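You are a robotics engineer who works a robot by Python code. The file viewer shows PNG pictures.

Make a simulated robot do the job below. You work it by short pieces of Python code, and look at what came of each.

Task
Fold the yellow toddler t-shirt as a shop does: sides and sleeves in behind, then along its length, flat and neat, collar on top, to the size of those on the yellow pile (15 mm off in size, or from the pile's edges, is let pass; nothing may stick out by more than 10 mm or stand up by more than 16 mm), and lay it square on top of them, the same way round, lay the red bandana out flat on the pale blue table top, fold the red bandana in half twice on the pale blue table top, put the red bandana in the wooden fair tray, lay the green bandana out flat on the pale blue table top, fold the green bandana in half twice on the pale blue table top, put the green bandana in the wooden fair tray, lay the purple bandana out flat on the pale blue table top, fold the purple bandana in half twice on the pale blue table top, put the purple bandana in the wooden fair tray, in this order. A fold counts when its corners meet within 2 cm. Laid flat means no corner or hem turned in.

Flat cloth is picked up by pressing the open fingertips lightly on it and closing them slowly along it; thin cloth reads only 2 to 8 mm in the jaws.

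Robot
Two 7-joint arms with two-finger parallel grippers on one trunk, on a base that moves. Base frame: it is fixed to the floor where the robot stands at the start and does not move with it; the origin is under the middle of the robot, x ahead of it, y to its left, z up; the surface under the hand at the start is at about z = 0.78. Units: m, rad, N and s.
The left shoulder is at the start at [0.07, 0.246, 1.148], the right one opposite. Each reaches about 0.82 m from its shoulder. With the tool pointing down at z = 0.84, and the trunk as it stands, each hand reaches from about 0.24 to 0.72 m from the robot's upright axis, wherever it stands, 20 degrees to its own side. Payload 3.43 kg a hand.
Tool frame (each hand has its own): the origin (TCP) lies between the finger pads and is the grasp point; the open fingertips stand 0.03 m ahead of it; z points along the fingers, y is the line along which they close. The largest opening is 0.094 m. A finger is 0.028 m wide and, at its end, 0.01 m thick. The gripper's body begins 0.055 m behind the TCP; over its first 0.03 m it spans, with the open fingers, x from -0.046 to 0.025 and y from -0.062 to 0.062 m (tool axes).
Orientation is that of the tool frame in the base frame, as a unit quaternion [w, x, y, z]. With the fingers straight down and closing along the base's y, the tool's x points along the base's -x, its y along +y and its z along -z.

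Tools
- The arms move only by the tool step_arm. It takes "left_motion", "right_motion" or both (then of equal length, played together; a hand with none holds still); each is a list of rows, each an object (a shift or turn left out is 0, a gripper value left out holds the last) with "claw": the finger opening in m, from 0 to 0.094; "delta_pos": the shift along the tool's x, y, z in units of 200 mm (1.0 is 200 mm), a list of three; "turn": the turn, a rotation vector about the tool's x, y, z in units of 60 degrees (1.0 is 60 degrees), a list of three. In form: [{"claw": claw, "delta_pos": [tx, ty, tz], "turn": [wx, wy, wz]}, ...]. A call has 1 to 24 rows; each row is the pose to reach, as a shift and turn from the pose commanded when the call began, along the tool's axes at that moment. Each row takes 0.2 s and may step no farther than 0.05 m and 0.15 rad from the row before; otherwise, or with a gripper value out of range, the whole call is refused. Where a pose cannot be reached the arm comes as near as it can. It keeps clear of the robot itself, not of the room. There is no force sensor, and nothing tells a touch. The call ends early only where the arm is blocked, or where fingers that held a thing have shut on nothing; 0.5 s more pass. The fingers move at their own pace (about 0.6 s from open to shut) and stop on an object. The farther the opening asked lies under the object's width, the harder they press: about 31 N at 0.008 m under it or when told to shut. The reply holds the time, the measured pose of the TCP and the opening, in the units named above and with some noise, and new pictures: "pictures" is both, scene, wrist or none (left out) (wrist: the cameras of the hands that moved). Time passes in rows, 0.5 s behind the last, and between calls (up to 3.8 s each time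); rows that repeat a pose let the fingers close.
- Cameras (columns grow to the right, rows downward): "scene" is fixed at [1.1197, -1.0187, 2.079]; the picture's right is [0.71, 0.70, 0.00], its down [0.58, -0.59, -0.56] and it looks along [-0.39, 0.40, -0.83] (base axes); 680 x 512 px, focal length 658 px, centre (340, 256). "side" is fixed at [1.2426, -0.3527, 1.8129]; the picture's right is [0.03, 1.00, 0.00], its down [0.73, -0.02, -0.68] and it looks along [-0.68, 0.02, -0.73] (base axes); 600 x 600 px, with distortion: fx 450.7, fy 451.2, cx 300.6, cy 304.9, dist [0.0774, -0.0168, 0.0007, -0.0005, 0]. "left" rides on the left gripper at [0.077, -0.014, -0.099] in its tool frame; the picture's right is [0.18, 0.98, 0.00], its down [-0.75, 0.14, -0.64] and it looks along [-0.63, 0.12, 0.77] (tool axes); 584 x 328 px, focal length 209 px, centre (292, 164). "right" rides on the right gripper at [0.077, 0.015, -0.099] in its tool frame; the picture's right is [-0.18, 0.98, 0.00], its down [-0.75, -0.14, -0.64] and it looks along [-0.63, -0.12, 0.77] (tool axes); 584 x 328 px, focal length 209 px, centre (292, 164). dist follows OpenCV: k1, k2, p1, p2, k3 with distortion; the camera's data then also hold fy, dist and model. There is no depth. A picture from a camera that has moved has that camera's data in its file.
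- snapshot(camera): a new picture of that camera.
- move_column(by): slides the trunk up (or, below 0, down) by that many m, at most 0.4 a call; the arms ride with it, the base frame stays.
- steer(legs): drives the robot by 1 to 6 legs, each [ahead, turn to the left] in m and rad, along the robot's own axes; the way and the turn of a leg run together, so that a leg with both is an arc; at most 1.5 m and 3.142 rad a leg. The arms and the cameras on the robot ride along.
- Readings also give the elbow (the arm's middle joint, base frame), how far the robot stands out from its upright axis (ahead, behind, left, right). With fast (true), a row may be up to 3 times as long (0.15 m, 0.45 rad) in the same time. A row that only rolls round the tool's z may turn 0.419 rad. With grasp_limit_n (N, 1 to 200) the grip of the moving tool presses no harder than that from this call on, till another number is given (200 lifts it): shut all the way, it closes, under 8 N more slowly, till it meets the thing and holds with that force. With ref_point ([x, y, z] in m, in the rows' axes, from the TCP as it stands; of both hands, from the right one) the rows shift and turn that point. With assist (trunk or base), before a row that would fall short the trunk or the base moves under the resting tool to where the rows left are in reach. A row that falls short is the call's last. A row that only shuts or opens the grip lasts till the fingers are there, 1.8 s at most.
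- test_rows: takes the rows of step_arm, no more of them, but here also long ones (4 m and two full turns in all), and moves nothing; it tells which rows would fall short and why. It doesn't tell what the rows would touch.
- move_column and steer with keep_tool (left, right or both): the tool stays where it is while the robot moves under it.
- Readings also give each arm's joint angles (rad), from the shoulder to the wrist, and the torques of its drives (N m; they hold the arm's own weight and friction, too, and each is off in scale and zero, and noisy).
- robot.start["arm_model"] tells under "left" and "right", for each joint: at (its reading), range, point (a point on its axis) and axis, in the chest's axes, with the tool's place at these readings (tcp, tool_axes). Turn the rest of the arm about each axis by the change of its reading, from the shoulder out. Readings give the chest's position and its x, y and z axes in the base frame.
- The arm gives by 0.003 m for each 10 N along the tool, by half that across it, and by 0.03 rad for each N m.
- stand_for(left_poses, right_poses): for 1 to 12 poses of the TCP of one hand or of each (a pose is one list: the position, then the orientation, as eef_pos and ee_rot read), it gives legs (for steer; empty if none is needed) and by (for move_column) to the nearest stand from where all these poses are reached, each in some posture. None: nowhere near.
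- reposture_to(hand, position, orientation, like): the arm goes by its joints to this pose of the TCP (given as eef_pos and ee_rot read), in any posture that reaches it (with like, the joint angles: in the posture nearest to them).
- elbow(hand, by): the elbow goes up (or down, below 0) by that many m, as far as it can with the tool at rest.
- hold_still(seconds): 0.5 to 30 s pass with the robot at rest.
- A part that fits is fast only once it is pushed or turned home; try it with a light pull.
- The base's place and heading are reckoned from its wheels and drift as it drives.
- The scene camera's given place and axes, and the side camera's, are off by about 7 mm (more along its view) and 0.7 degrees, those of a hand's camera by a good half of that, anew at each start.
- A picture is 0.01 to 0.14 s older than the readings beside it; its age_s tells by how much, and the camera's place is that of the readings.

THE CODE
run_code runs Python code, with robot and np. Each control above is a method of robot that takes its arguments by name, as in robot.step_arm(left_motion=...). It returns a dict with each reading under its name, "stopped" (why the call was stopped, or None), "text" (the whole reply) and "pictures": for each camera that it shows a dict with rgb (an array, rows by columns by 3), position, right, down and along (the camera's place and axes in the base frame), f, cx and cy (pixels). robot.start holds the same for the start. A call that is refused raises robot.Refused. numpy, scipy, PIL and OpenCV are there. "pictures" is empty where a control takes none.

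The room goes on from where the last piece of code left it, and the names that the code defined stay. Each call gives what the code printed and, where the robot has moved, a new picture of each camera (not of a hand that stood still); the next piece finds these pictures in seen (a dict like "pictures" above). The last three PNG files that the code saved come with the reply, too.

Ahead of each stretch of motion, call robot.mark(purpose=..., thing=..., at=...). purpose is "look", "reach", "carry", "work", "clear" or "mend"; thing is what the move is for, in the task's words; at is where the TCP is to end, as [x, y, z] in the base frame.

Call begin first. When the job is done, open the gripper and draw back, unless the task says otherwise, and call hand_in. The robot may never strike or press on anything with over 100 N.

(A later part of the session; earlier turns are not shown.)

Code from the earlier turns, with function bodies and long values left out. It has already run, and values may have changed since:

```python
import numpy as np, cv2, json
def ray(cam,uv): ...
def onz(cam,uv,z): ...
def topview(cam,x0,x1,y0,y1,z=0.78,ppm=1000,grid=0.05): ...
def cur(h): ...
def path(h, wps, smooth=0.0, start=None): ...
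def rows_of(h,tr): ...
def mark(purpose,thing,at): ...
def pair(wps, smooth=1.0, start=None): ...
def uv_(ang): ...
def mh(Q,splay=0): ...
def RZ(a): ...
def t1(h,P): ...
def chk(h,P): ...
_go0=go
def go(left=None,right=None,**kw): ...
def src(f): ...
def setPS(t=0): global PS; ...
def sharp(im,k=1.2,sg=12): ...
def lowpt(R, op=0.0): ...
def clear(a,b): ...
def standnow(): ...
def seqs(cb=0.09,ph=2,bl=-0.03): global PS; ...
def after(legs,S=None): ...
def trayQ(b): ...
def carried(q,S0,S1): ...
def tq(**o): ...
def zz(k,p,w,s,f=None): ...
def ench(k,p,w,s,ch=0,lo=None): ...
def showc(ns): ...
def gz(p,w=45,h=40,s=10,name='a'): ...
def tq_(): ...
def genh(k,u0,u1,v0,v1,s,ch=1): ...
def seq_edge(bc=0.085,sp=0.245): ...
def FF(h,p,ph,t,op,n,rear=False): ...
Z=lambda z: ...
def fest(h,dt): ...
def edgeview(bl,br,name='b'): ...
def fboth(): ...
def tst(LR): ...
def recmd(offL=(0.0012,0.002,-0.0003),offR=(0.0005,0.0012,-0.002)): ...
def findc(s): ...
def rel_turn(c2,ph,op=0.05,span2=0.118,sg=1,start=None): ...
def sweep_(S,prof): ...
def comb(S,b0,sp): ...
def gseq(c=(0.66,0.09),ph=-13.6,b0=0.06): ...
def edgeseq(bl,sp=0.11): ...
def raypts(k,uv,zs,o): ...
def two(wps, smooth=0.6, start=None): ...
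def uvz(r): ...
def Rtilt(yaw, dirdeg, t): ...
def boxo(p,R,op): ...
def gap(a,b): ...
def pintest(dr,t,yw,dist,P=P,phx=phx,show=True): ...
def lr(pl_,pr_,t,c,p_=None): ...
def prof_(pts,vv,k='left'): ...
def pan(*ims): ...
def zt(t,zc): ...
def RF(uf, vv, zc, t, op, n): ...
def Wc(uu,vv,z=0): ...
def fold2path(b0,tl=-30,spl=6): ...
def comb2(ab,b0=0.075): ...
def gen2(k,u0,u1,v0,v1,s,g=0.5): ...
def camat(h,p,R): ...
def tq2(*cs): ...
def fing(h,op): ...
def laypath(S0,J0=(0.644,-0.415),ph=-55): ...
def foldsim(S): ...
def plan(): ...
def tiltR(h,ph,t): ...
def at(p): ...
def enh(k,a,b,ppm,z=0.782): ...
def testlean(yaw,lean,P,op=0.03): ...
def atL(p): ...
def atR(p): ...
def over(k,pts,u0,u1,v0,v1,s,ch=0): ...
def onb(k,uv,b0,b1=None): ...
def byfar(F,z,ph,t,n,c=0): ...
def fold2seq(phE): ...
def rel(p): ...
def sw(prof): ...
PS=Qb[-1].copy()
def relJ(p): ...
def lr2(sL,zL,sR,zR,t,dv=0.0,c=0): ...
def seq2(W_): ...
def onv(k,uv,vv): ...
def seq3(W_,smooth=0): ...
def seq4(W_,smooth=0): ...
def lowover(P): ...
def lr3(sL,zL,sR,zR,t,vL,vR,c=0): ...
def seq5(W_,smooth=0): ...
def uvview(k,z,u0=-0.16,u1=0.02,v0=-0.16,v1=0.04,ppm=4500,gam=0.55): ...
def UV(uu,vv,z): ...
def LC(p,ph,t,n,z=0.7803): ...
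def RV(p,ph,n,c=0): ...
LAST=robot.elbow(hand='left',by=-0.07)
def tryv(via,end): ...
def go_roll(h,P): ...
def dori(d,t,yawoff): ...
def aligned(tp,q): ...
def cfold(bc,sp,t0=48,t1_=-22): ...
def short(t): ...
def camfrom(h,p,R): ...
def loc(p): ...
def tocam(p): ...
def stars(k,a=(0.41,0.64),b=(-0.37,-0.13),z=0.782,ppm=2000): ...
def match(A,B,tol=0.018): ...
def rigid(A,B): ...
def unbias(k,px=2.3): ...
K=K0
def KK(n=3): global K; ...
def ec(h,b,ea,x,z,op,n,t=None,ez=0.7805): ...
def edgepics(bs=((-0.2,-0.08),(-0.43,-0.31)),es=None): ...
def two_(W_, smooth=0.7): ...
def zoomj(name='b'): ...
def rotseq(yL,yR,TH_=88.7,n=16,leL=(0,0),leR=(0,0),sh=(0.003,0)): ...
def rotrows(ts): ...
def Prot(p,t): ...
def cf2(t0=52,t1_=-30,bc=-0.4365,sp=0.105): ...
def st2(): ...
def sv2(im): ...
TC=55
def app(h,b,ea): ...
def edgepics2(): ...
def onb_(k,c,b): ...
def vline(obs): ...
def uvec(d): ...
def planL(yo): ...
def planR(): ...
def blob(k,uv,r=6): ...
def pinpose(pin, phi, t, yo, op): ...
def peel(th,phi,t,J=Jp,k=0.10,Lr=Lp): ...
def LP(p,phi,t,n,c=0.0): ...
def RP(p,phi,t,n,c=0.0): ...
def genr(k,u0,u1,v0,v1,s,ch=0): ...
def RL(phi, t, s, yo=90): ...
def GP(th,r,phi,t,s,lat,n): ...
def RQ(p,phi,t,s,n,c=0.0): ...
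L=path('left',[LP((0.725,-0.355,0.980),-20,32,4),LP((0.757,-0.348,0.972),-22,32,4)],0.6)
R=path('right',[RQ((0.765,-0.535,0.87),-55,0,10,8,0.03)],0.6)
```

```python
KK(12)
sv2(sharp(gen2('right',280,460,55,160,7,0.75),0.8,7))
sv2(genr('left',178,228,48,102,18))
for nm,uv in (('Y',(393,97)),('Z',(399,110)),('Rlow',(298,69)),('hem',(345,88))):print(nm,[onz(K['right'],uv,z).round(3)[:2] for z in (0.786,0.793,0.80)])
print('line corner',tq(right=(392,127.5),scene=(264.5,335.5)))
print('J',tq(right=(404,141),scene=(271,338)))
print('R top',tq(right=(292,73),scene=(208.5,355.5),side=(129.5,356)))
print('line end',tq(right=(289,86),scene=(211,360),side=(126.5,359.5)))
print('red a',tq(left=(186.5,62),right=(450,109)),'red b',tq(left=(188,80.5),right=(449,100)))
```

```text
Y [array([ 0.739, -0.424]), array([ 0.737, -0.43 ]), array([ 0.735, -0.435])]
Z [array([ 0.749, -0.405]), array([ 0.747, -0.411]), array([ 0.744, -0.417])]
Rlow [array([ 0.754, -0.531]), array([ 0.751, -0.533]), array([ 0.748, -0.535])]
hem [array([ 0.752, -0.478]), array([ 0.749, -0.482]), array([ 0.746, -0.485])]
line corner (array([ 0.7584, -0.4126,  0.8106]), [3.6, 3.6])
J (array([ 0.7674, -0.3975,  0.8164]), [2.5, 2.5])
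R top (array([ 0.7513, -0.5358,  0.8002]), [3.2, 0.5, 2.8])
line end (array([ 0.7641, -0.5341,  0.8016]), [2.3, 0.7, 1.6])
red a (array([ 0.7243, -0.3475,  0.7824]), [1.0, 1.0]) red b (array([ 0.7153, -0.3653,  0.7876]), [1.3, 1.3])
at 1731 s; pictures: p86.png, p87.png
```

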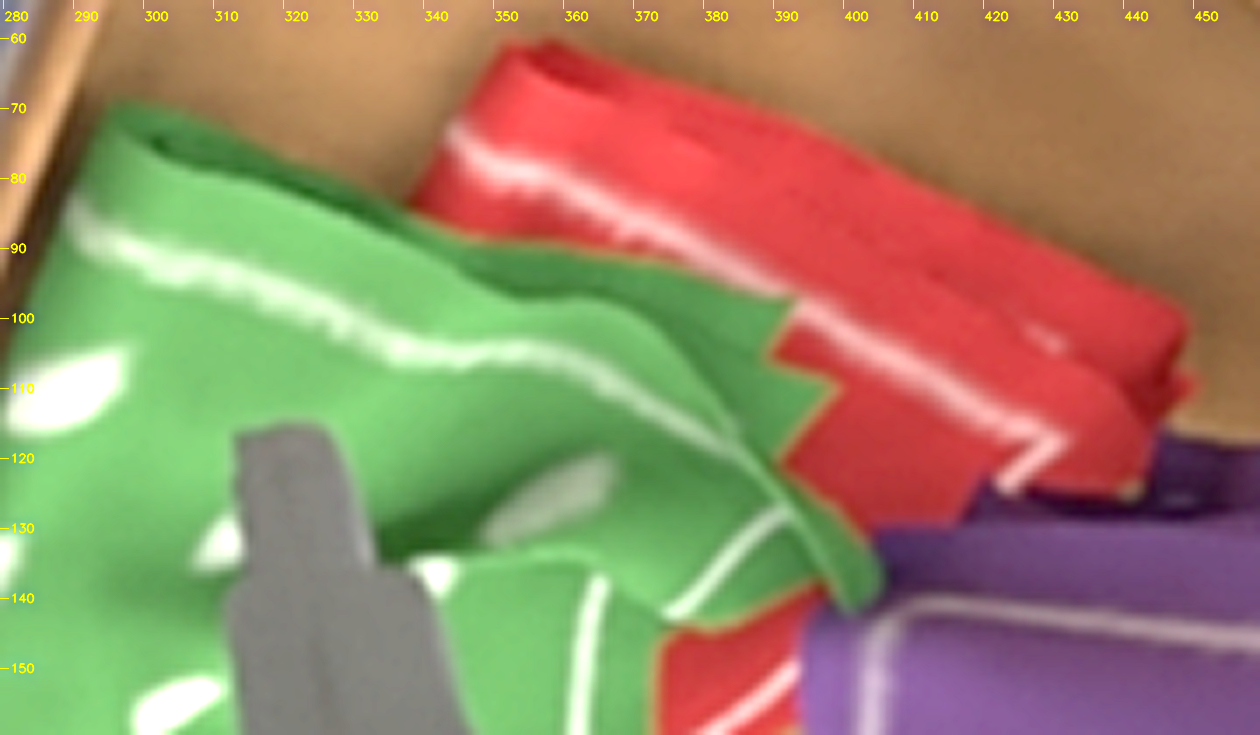

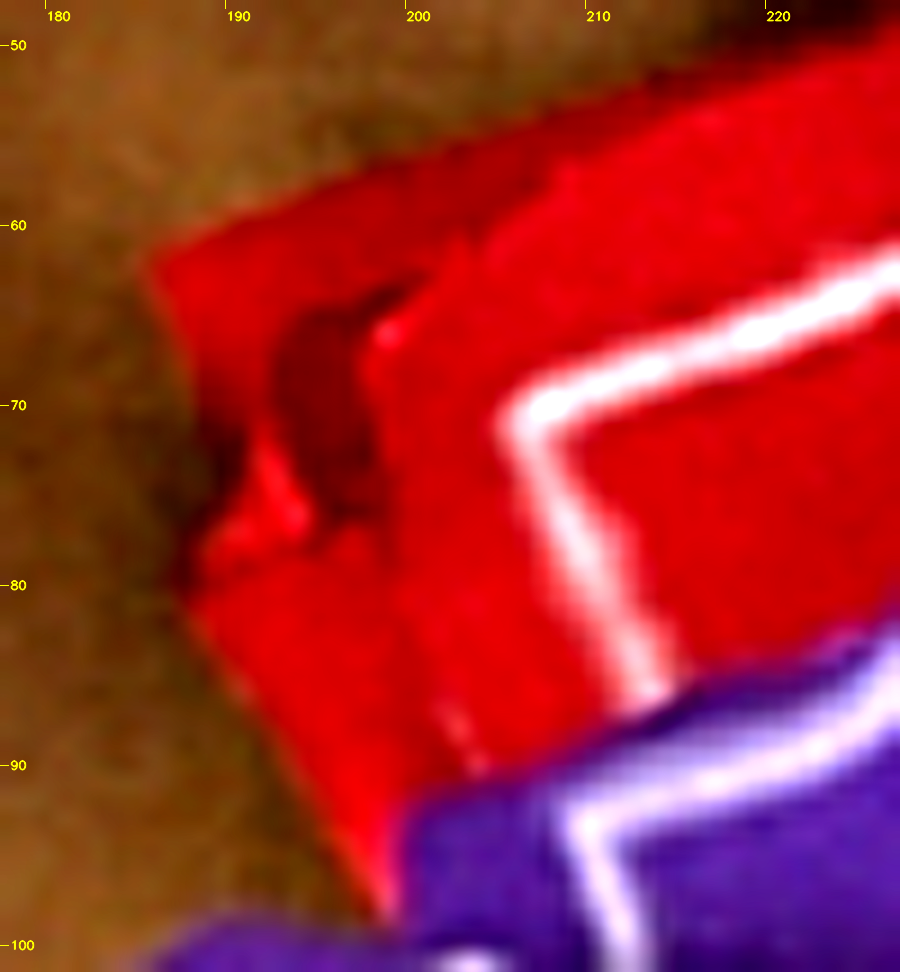

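```python
for f in (ec,pair,mh,setPS,lowpt,uv_,_go0,rows_of):
    try: print(src(f))
    except Exception as e: print(e)
print(PS)
import types
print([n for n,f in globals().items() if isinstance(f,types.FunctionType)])
```

```text
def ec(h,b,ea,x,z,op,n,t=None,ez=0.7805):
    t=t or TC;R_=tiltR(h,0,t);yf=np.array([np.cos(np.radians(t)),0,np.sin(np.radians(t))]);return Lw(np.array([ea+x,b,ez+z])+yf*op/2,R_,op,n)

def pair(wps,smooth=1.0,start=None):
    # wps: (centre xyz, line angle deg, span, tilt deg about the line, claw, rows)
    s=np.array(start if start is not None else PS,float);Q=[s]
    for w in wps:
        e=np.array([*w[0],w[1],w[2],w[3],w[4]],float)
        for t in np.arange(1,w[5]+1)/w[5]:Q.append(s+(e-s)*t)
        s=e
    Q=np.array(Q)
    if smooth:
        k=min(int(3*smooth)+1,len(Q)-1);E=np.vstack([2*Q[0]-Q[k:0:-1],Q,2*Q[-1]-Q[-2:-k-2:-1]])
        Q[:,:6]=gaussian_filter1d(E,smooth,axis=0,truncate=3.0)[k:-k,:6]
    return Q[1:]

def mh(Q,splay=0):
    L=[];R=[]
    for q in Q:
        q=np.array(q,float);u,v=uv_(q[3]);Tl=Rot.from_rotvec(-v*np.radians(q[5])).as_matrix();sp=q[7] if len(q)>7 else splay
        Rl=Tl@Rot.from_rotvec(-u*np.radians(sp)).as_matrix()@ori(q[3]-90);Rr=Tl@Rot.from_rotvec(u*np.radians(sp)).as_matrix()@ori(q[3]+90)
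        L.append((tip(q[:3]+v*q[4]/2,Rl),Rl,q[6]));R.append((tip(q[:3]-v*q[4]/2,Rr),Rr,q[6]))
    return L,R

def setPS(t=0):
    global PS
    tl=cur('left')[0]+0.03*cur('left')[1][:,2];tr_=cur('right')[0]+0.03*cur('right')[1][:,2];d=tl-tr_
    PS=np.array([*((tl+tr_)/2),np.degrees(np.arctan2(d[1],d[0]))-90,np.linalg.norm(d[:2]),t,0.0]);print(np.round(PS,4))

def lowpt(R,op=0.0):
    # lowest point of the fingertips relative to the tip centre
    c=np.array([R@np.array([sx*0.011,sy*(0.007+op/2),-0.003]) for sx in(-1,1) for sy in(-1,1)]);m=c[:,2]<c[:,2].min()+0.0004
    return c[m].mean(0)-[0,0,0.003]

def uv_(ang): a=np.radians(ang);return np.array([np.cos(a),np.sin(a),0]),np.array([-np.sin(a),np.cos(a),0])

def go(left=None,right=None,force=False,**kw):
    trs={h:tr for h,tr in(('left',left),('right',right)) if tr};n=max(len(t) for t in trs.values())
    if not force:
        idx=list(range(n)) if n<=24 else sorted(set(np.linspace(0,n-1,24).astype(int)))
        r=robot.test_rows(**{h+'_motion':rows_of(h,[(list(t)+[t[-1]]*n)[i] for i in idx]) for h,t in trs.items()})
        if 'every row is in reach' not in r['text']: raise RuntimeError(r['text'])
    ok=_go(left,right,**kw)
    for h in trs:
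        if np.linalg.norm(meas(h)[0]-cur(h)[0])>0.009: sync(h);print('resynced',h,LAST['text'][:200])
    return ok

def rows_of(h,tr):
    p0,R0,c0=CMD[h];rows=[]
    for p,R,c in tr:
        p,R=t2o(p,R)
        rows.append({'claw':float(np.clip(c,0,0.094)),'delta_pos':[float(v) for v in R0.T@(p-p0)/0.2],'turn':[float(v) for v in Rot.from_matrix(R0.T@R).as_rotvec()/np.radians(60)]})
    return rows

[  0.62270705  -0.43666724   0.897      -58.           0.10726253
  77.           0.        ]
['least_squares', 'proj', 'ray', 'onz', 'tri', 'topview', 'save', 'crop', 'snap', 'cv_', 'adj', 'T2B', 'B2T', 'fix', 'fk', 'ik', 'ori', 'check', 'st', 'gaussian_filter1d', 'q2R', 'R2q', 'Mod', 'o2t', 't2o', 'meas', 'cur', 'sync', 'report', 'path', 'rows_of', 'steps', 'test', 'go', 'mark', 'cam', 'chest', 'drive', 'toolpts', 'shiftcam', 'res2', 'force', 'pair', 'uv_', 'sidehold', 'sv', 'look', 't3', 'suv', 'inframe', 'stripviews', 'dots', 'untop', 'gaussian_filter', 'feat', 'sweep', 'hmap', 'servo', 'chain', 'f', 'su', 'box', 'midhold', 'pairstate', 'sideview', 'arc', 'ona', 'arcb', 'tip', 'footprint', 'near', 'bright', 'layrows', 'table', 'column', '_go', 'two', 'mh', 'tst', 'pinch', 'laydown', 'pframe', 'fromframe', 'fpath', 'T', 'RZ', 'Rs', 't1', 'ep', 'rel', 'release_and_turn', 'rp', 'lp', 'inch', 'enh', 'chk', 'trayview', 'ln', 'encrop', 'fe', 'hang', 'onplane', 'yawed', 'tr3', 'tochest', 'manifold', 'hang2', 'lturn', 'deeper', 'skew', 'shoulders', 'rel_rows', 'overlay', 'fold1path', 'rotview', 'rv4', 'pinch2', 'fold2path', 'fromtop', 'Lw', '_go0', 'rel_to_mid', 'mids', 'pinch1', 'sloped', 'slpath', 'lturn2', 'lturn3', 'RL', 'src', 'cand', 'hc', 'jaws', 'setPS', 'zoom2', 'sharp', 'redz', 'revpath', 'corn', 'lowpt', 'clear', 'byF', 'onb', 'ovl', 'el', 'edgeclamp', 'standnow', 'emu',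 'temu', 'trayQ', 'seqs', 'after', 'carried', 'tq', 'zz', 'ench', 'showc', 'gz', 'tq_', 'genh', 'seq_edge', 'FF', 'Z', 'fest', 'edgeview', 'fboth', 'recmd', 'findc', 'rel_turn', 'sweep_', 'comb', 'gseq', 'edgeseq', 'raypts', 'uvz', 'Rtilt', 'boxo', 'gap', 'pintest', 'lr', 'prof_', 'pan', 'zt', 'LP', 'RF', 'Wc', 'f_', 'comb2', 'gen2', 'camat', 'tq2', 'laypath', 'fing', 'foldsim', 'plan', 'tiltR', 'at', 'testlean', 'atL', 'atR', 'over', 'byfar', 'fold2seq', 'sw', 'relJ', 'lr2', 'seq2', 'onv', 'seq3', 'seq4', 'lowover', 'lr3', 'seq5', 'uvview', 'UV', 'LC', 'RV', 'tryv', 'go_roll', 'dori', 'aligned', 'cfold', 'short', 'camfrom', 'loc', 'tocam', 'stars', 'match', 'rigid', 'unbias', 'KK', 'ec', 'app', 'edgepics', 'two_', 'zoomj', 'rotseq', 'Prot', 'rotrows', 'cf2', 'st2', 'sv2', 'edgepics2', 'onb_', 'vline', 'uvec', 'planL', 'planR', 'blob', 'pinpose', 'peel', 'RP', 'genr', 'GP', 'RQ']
at 1731 s; pictures: none, as the robot has not moved
```

```python
L=path('left',[LP((0.775,-0.40,1.06),-25,42,6),LP((0.785,-0.435,1.20),-30,58,8),LP((0.775,-0.425,1.385),-30,75,10)],0.9)
R=path('right',[RQ((0.70,-0.62,0.93),-45,10,25,8,0.05),(None,None,None,16)],0.8)
print(tst((L,R)),min(gap(l,r) for l,r in zip(L,R)),chk('left',L))
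if tst((L,R)).startswith('every'):
    mark('mend','green bandana',L[-1][0])
    go(L,R)
    KK(4)
    sv2(np.hstack([gen2('scene',170,350,170,410,3,0.7),gen2('side',70,250,170,410,3,0.7)]))
```

```text
every row is in reach 0.107 [0.018 0.037]
left at [ 0.7524 -0.4101  1.3914] off mm [ 2.5  0.4 -1.4] rot [-0.005  0.005 -0.007] grip 0.0038 q [ 1.56  0.3   2.2   1.96 -1.94 -2.08  0.15]
right at [ 0.6867 -0.6255  0.9577] off mm [-0.8 -0.4  0.9] rot [ 0.001  0.002 -0.004] grip 0.0508 q [ 2.28  0.63  0.29  1.91 -0.97 -0.28 -0.39]
at 1739 s; pictures: scene, right, left, side, p88.png
```

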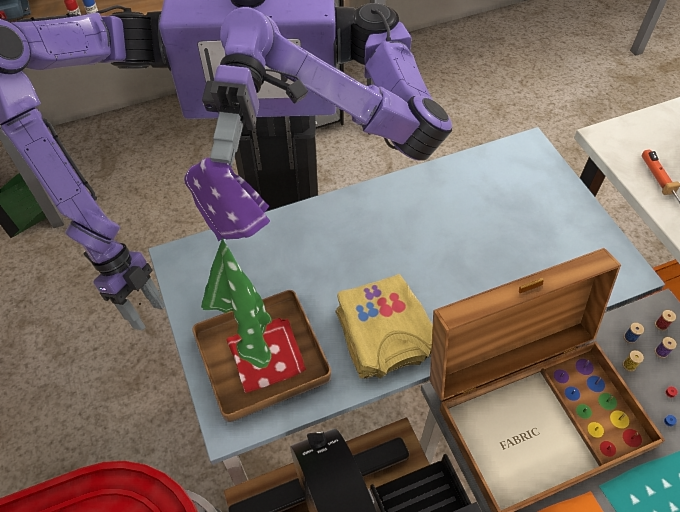

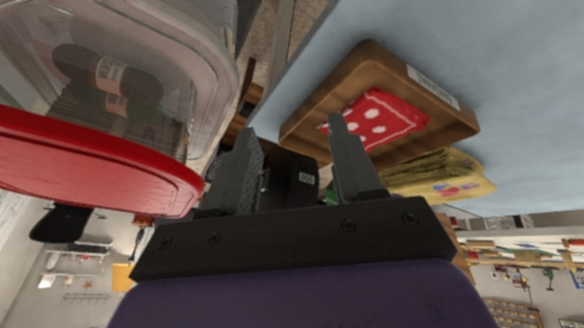

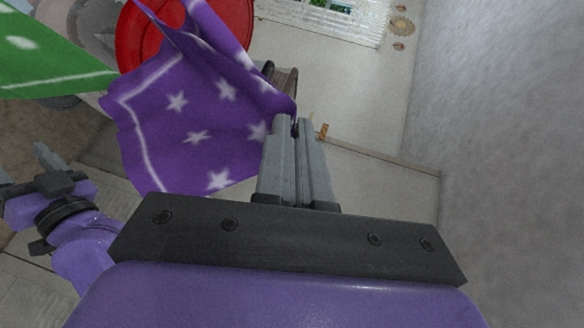

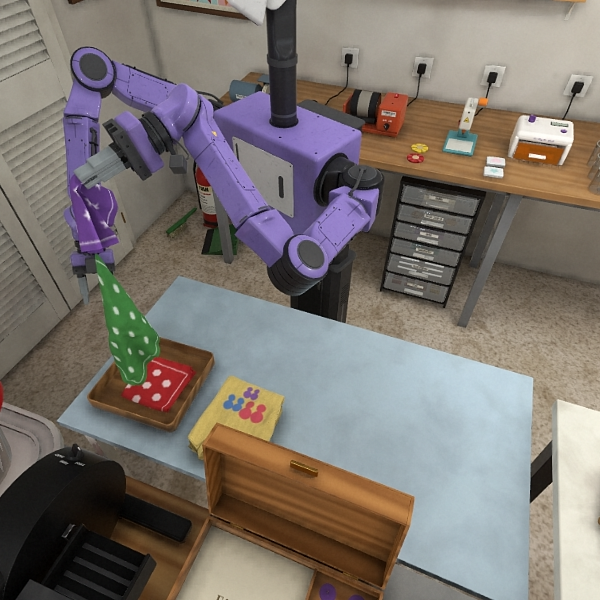

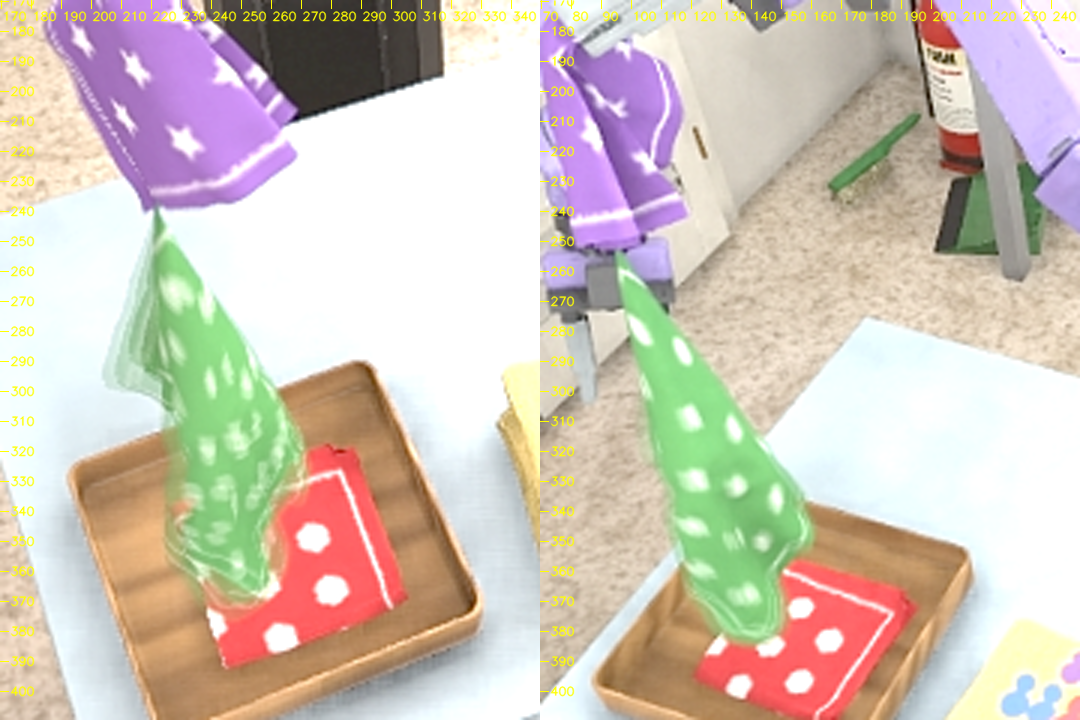

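```python
KK(2)
sv2(np.hstack([sharp(gen2('scene',190,290,230,380,6,0.8),0.8,6),sharp(gen2('side',80,180,245,395,6,0.8),0.8,6)]))
sv2(np.vstack([gen2('left',0,300,0,200,3,0.6),gen2('right',250,550,120,260,3,0.6)]))
print(tq(scene=(222,239),side=(96,253),left=(123,73)))
```

```text
(array([ 0.7893, -0.4441,  1.2265]), [5.7, 1.6, 5.9])
at 1739 s; pictures: p89.png, p90.png
```

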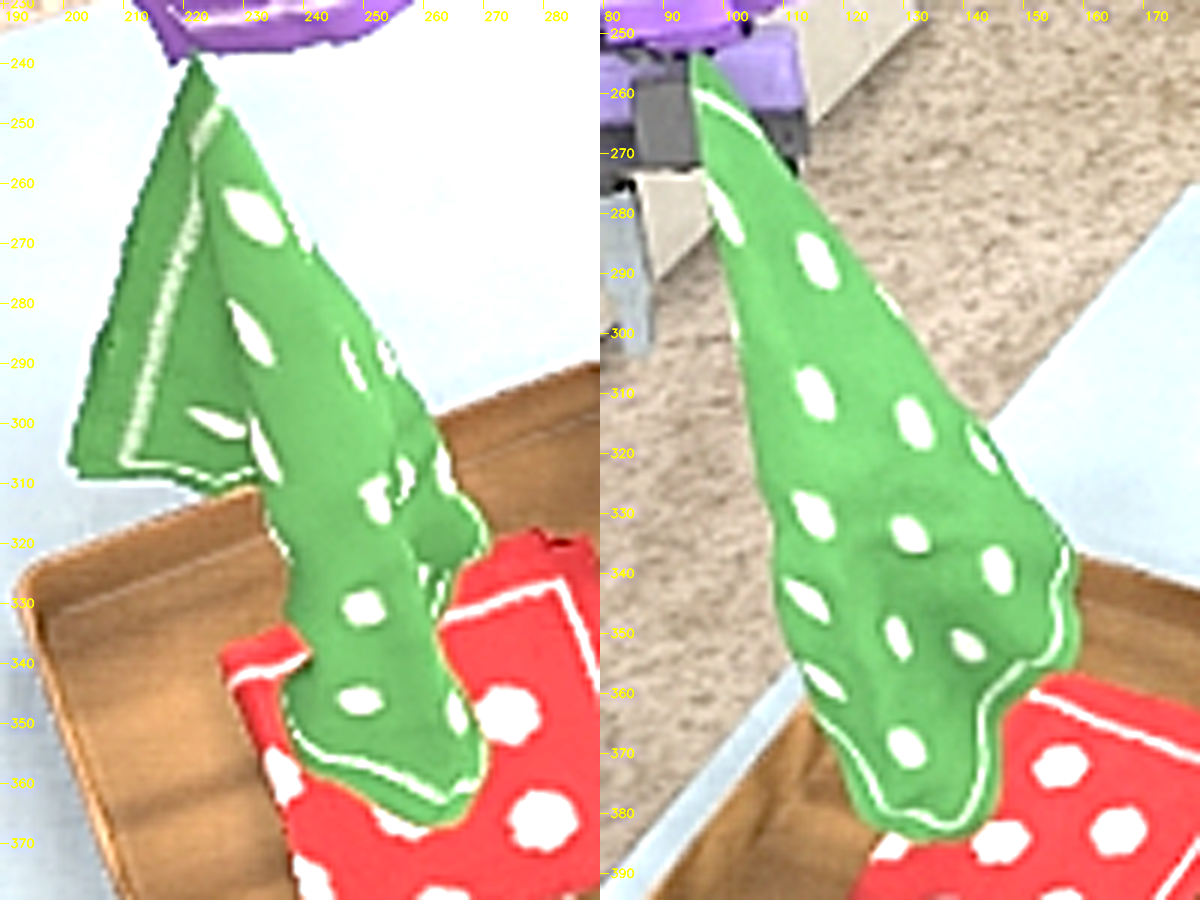

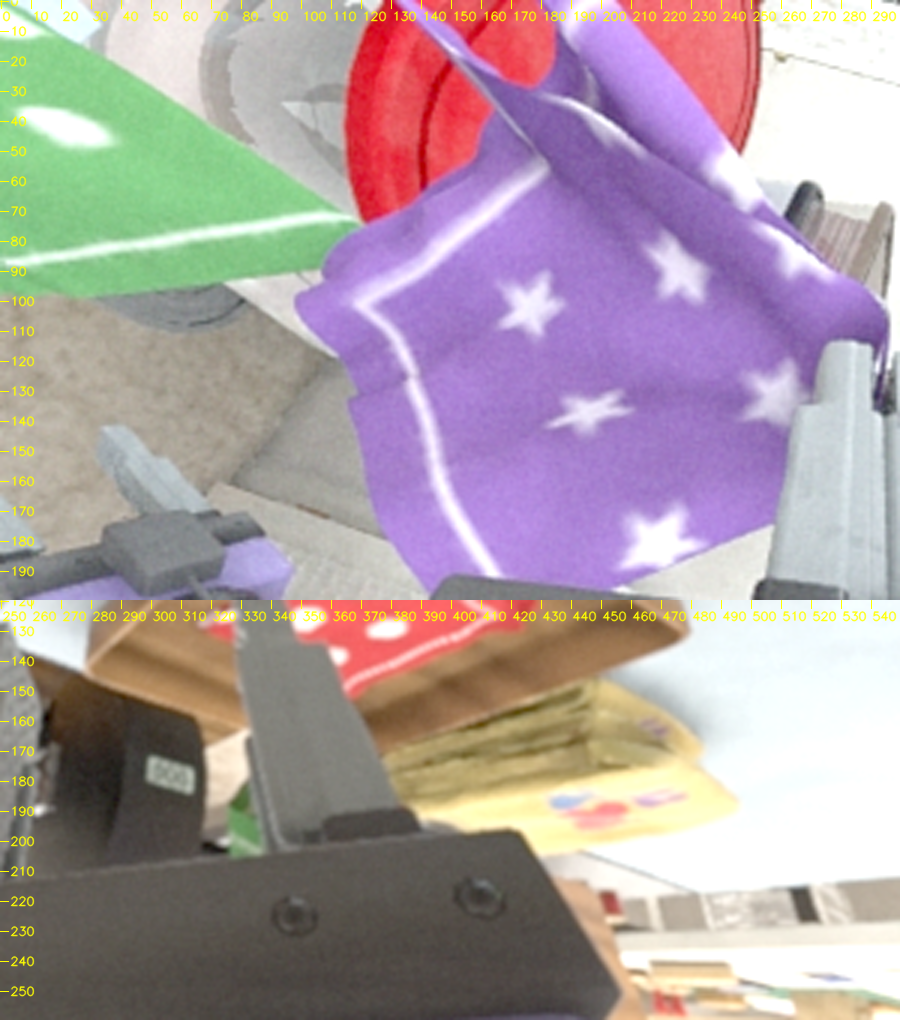

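```python
K0=K['scene']['rgb'].copy()
KK(1)
print(LAST['t'] if 't' in LAST else '',np.abs(K['scene']['rgb'].astype(float)-K0)[230:380,190:290].mean())
Jh=np.array([0.789,-0.444,1.228])
def onsph(k,uv,c,r):
    d=ray(K[k],np.array(uv,float)).ravel();d/=np.linalg.norm(d);o=K[k]['position']-c;b=d@o;q=b*b-(o@o-r*r)
    return [np.round(K[k]['position']+d*(-b+s*np.sqrt(max(q,0))),3) for s in(-1,1)]
print(onsph('scene',(201,308),Jh,0.262),onsph('scene',(221,310),Jh,0.262))
print('bottom',tq(scene=(262,367),side=(139,385)),tq(scene=(268,322),side=(158,354)))
sv2(np.hstack([sharp(gen2('scene',190,290,230,380,6,0.8),0.8,6),sharp(gen2('side',80,180,245,395,6,0.8),0.8,6)]))
```

```text
1736.3 0.6697555555555555
[array([ 0.993, -0.511,  1.378]), array([ 0.744, -0.517,  0.981])] [array([ 1.002, -0.489,  1.374]), array([ 0.757, -0.483,  0.971])]
bottom (array([ 0.831 , -0.4387,  0.8265]), [0.7, 0.7]) (array([ 0.7761, -0.4003,  0.9037]), [2.1, 2.1])
at 1739 s; pictures: p91.png
```

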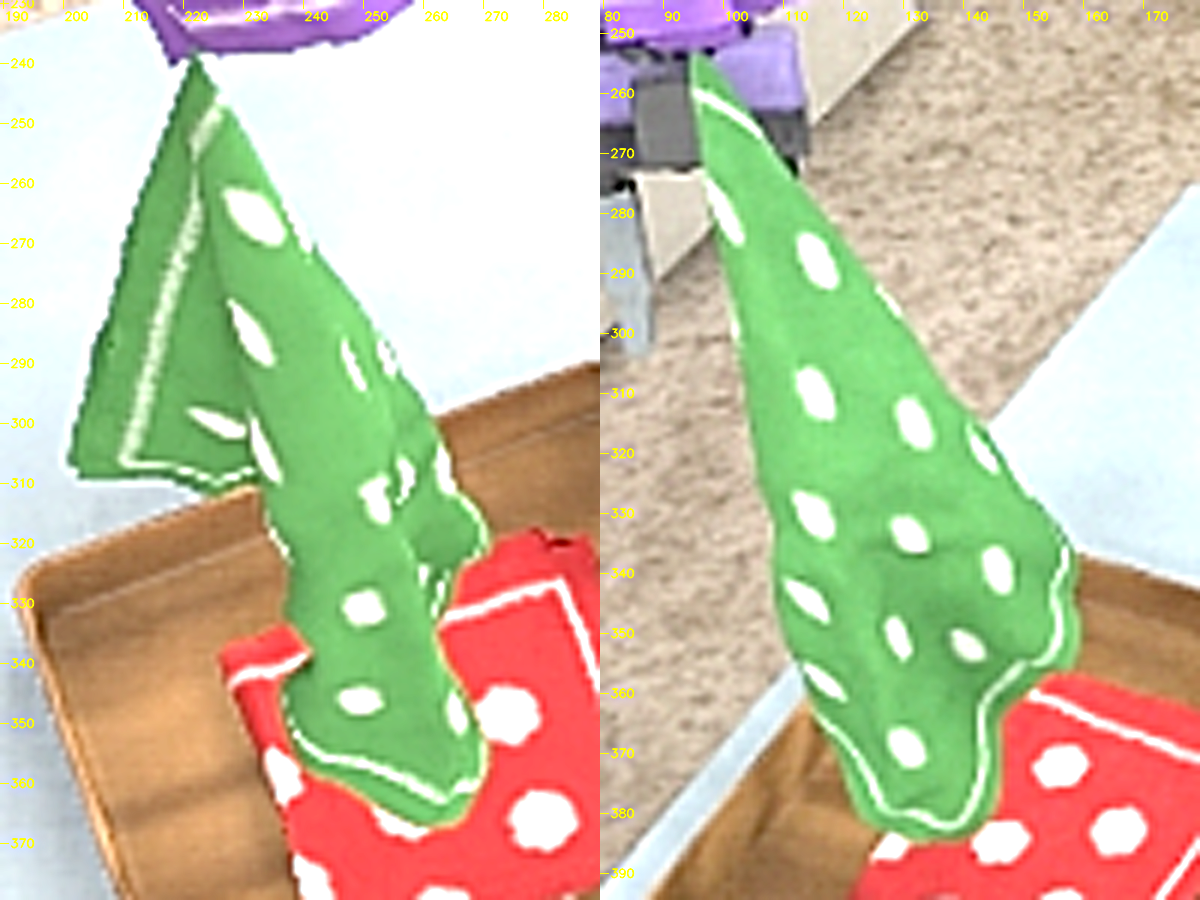

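```python
R=path('right',[RQ((0.712,-0.572,0.975),-32,0,80,10,0.05)],0.6)
print(t1('right',R),chk('right',R))
mark('reach','green bandana',R[-1][0])
go(None,R)
KK(3)
sv2(gen2('right',150,430,0,200,4,0.7))
sv2(np.hstack([sharp(gen2('scene',150,290,230,380,5,0.8),0.8,5),sharp(gen2('side',80,180,245,395,5,0.8),0.8,5)]))
```

```text
every row is in reach [0.004 0.103]
right at [ 0.6954 -0.598   0.9812] off mm [-0.9 -0.9  1. ] rot [ 0.002  0.004 -0.008] grip 0.0508 q [ 1.21  1.11  1.4   1.54  0.31 -1.01 -1.81]
at 1743 s; pictures: scene, right, side, p92.png, p93.png
```

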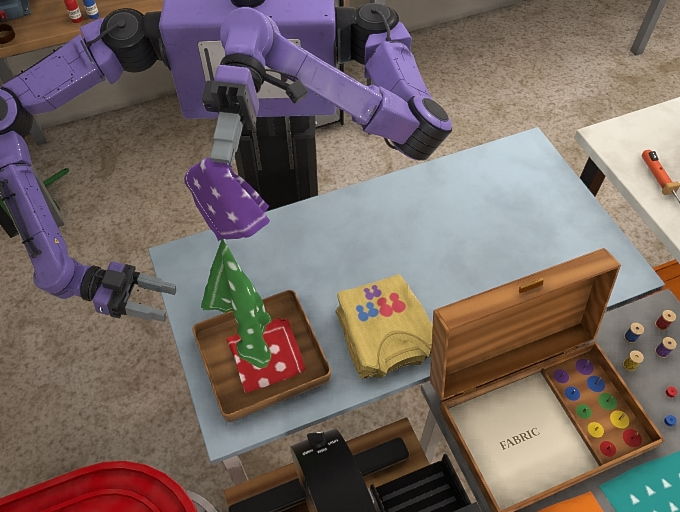

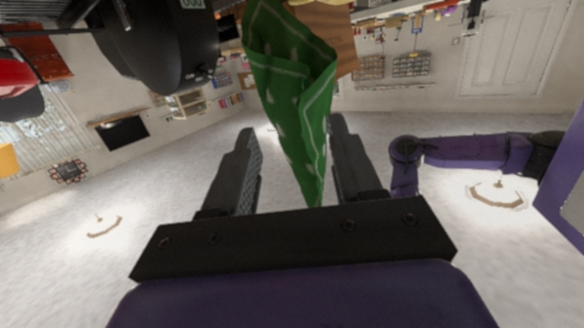

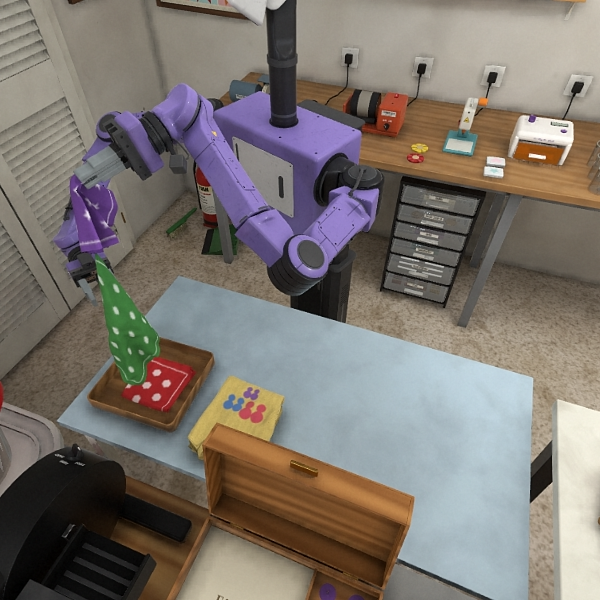

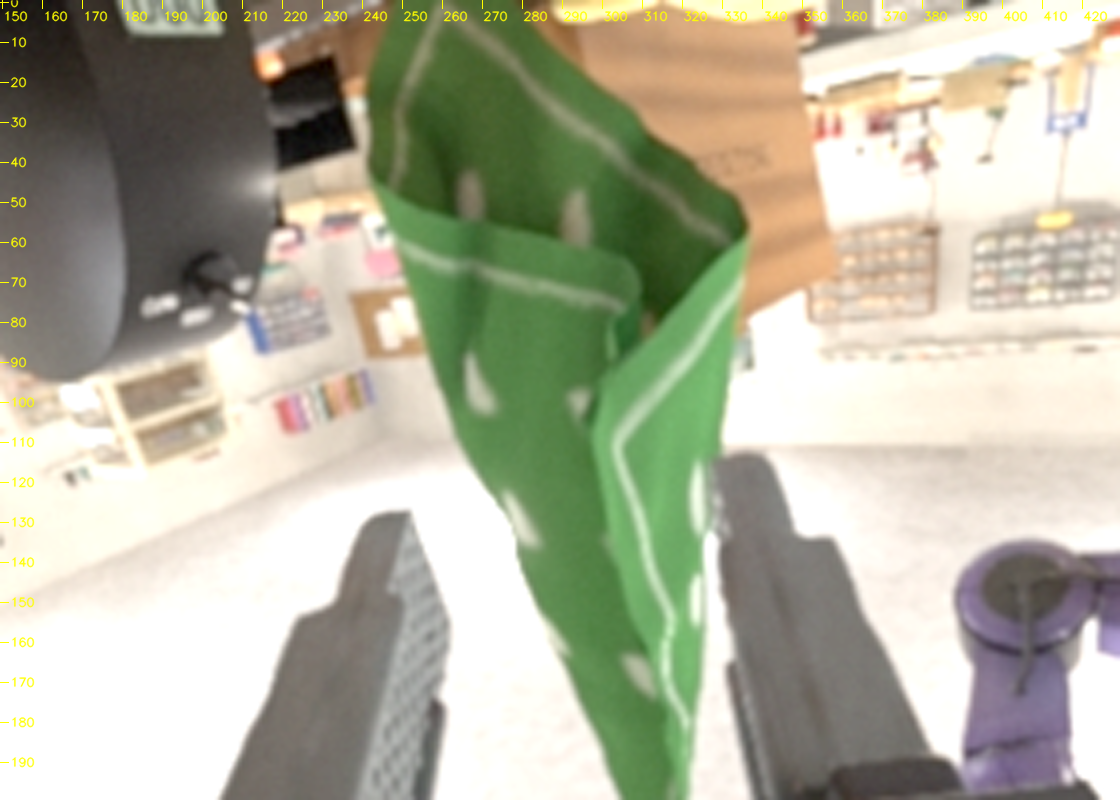

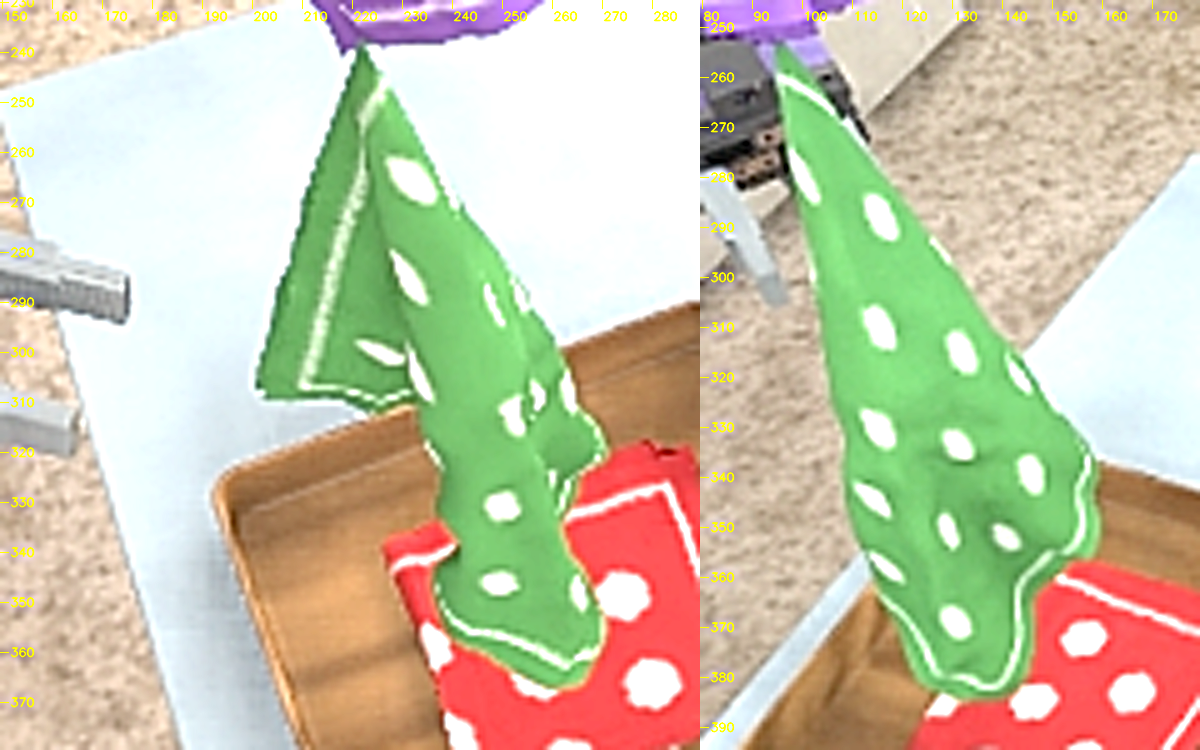

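```python
tipY=tq(right=(298,103),scene=(201,308));print(tipY,tq(right=(300,94),scene=(201,308)))
lc=tq(right=(304.3,111),scene=(210,306.5));print(lc)
print('hem low',tq(right=(328,78),scene=(224.5,309.5)),tq(right=(320,88),scene=(219,307.5)))
print('hem up',tq(right=(313,142),scene=(214.5,286)),tq(right=(317,155),scene=(217,277)))
print('inner',tq(right=(308,67),scene=(236,322)))
```

```text
(array([ 0.7387, -0.5182,  0.9693]), [1.9, 1.9]) (array([ 0.7341, -0.5186,  0.9612]), [2.3, 2.3])
(array([ 0.7477, -0.5002,  0.9823]), [0.3, 0.3])
hem low (array([ 0.738 , -0.4728,  0.9524]), [8.0, 8.0]) (array([ 0.7393, -0.483 ,  0.9616]), [4.2, 4.2])
hem up (array([ 0.7465, -0.4825,  1.0304]), [7.3, 7.3]) (array([ 0.7479, -0.4732,  1.055 ]), [9.1, 9.1])
inner (array([ 0.7685, -0.459 ,  0.9414]), [7.0, 7.0])
at 1743 s; pictures: none, as the robot has not moved
```

```python
R=path('right',[RQ((0.735,-0.535,0.972),-20,0,95,4,0.042),RQ((0.7475,-0.496,0.981),-18,0,98,4,0.038),(None,None,0.038,1),(None,None,0.0,4),(None,None,0.0,1)],0.3)
print(t1('right',R),chk('right',R))
mark('reach','green bandana',R[-1][0])
go(None,R)
KK(3)
sv2(gen2('right',150,430,0,200,4,0.7))
sv2(sharp(gen2('scene',160,290,230,380,6,0.8),0.8,6))
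```

```text
every row is in reach [0.011 0.084]
right at [ 0.7379 -0.5248  0.9777] off mm [-0.4 -0.5  0.9] rot [0.001 0.001 0.001] grip 0.0023 q [ 1.07  0.71  1.5   1.13  0.6  -1.49 -1.75]
at 1751 s; pictures: scene, right, side, p94.png, p95.png
```

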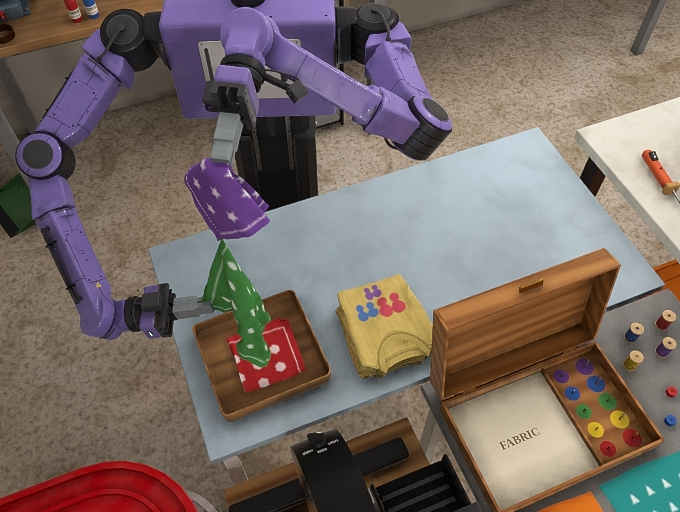

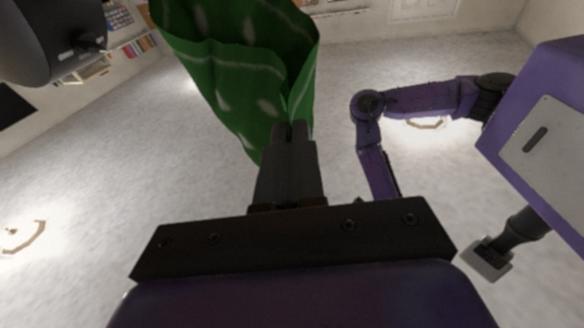

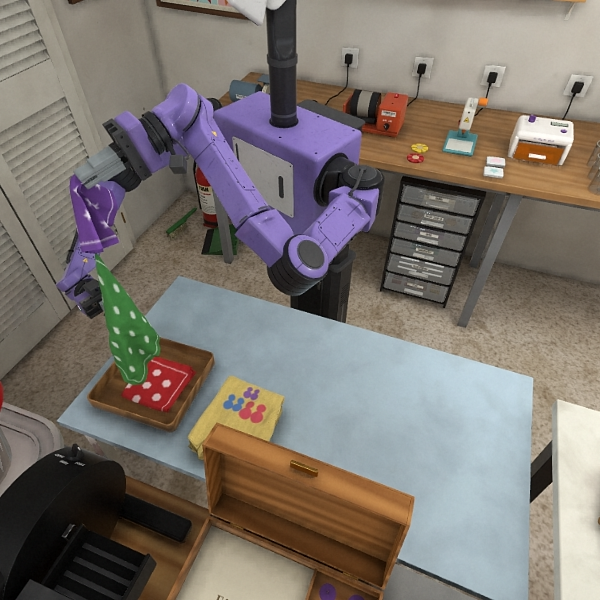

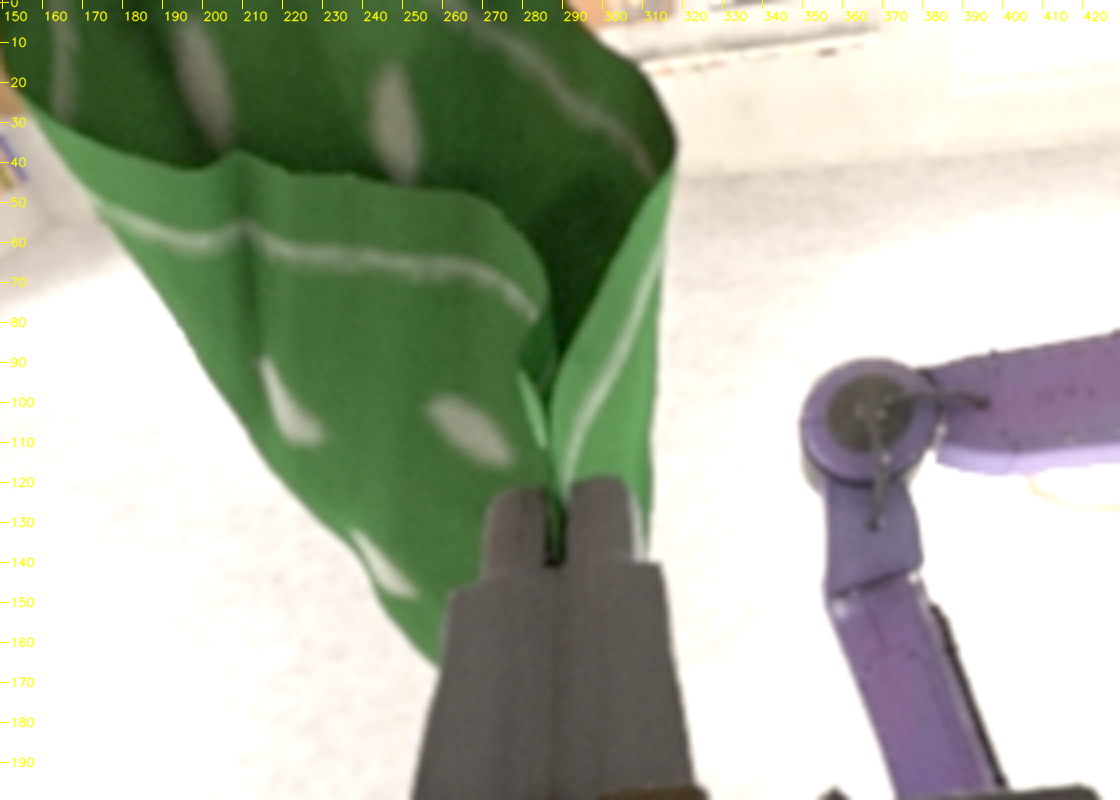

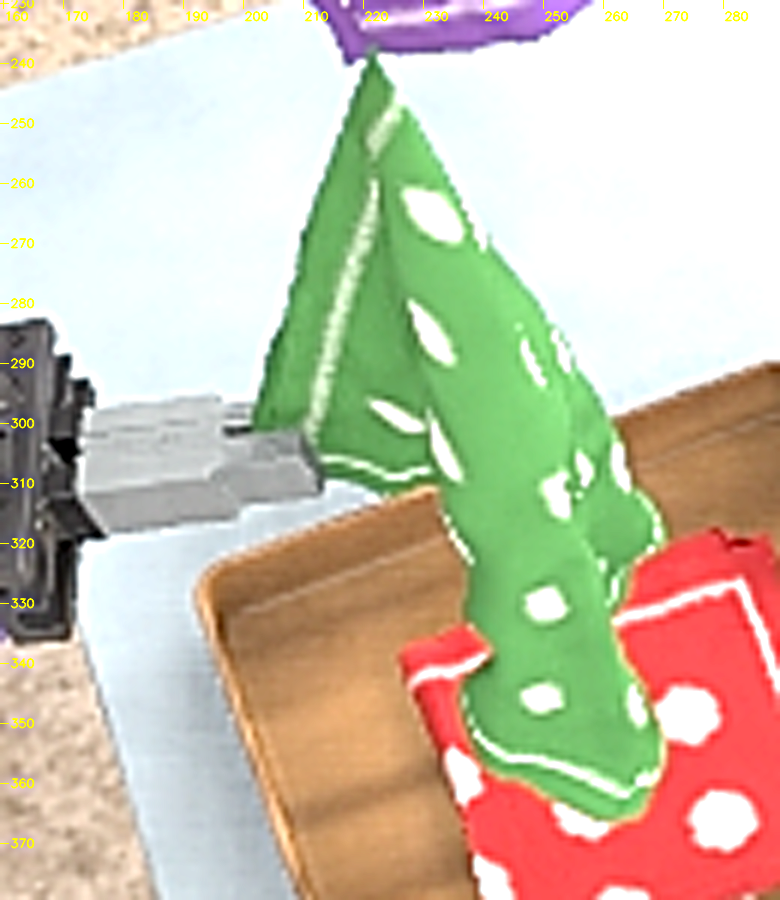

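```python
N=standnow()
def rob(x,y,z,N=N): return np.array([N[0],N[1],0])+RZ(N[2])@np.array([x,y,z])
h0=N[2]
L=path('left',[LP((0.76,-0.38,1.385),-10,68,6),LP(rob(0.47,0.06,1.36),12,58,6),LP(rob(0.42,0.18,1.315),h0+50,45,7)],1.0)
R=path('right',[RQ((0.715,-0.50,1.03),-20,0,78,6),RQ(rob(0.45,-0.13,1.10),-20,0,50,6),RQ(rob(0.41,-0.112,1.16),h0,0,25,7)],1.0)
print(tst((L,R)),min(gap(l,r) for l,r in zip(L,R)),chk('left',L),chk('right',R))
print([round(float(np.linalg.norm((l[0]+0.03*l[1][:,2]-Z(0.15))-(r[0]+0.03*r[1][:,2]))),3) for l,r in zip(L,R)])
print(TC if 'TC' in globals() else None)
```

```text
every row is in reach 0.182 [0.019 0.07 ] [0.018 0.081]
[0.26, 0.255, 0.251, 0.247, 0.244, 0.24, 0.234, 0.228, 0.224, 0.221, 0.22, 0.222, 0.227, 0.234, 0.243, 0.254, 0.266, 0.278, 0.292]
55
at 1751 s; pictures: scene, side
```

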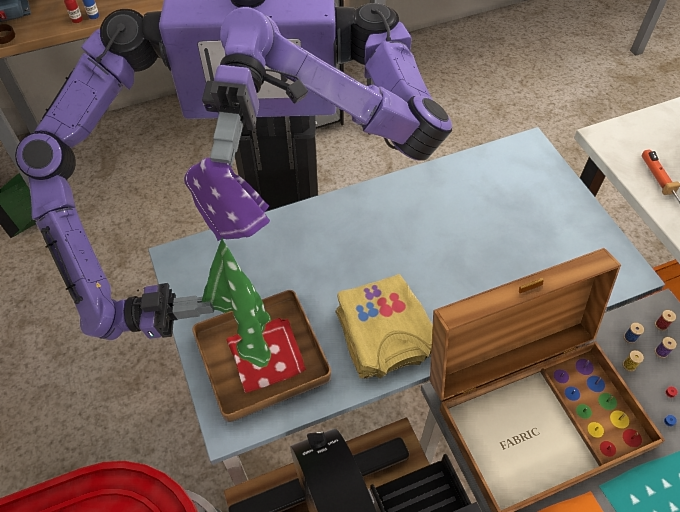

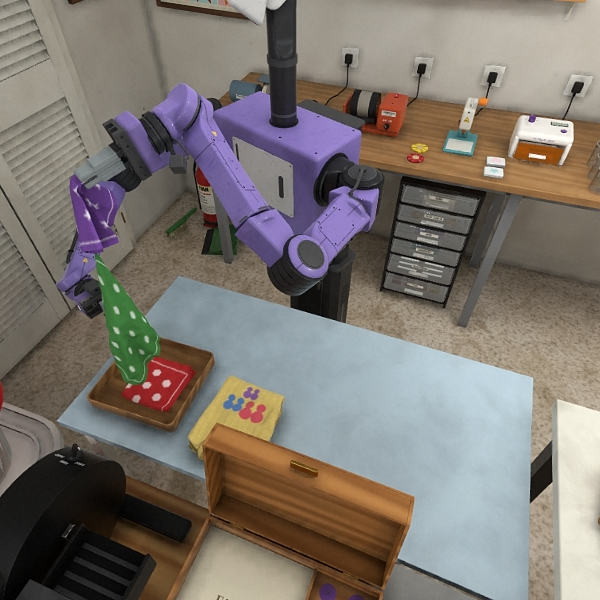

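```python
mark('mend','green bandana',R[-1][0])
go(L,R)
KK(1)
sv2(np.hstack([gen2('scene',170,390,130,370,3,0.7),gen2('side',90,310,150,390,3,0.7)]))
```

```text
left at [ 0.7063 -0.216   1.3347] off mm [ 2.7 -0.3 -1.5] rot [-0.007  0.005 -0.004] grip 0.0035 q [ 2.66  0.56  1.23  2.   -0.39 -2.44  1.39]
right at [ 0.6107 -0.4891  1.1884] off mm [ 0.1 -0.3  1.2] rot [-0.001  0.005 -0.006] grip 0.0023 q [ 2.35  0.99  1.09  2.1  -0.48 -1.4  -0.21]
at 1757 s; pictures: scene, right, left, side, p96.png
```

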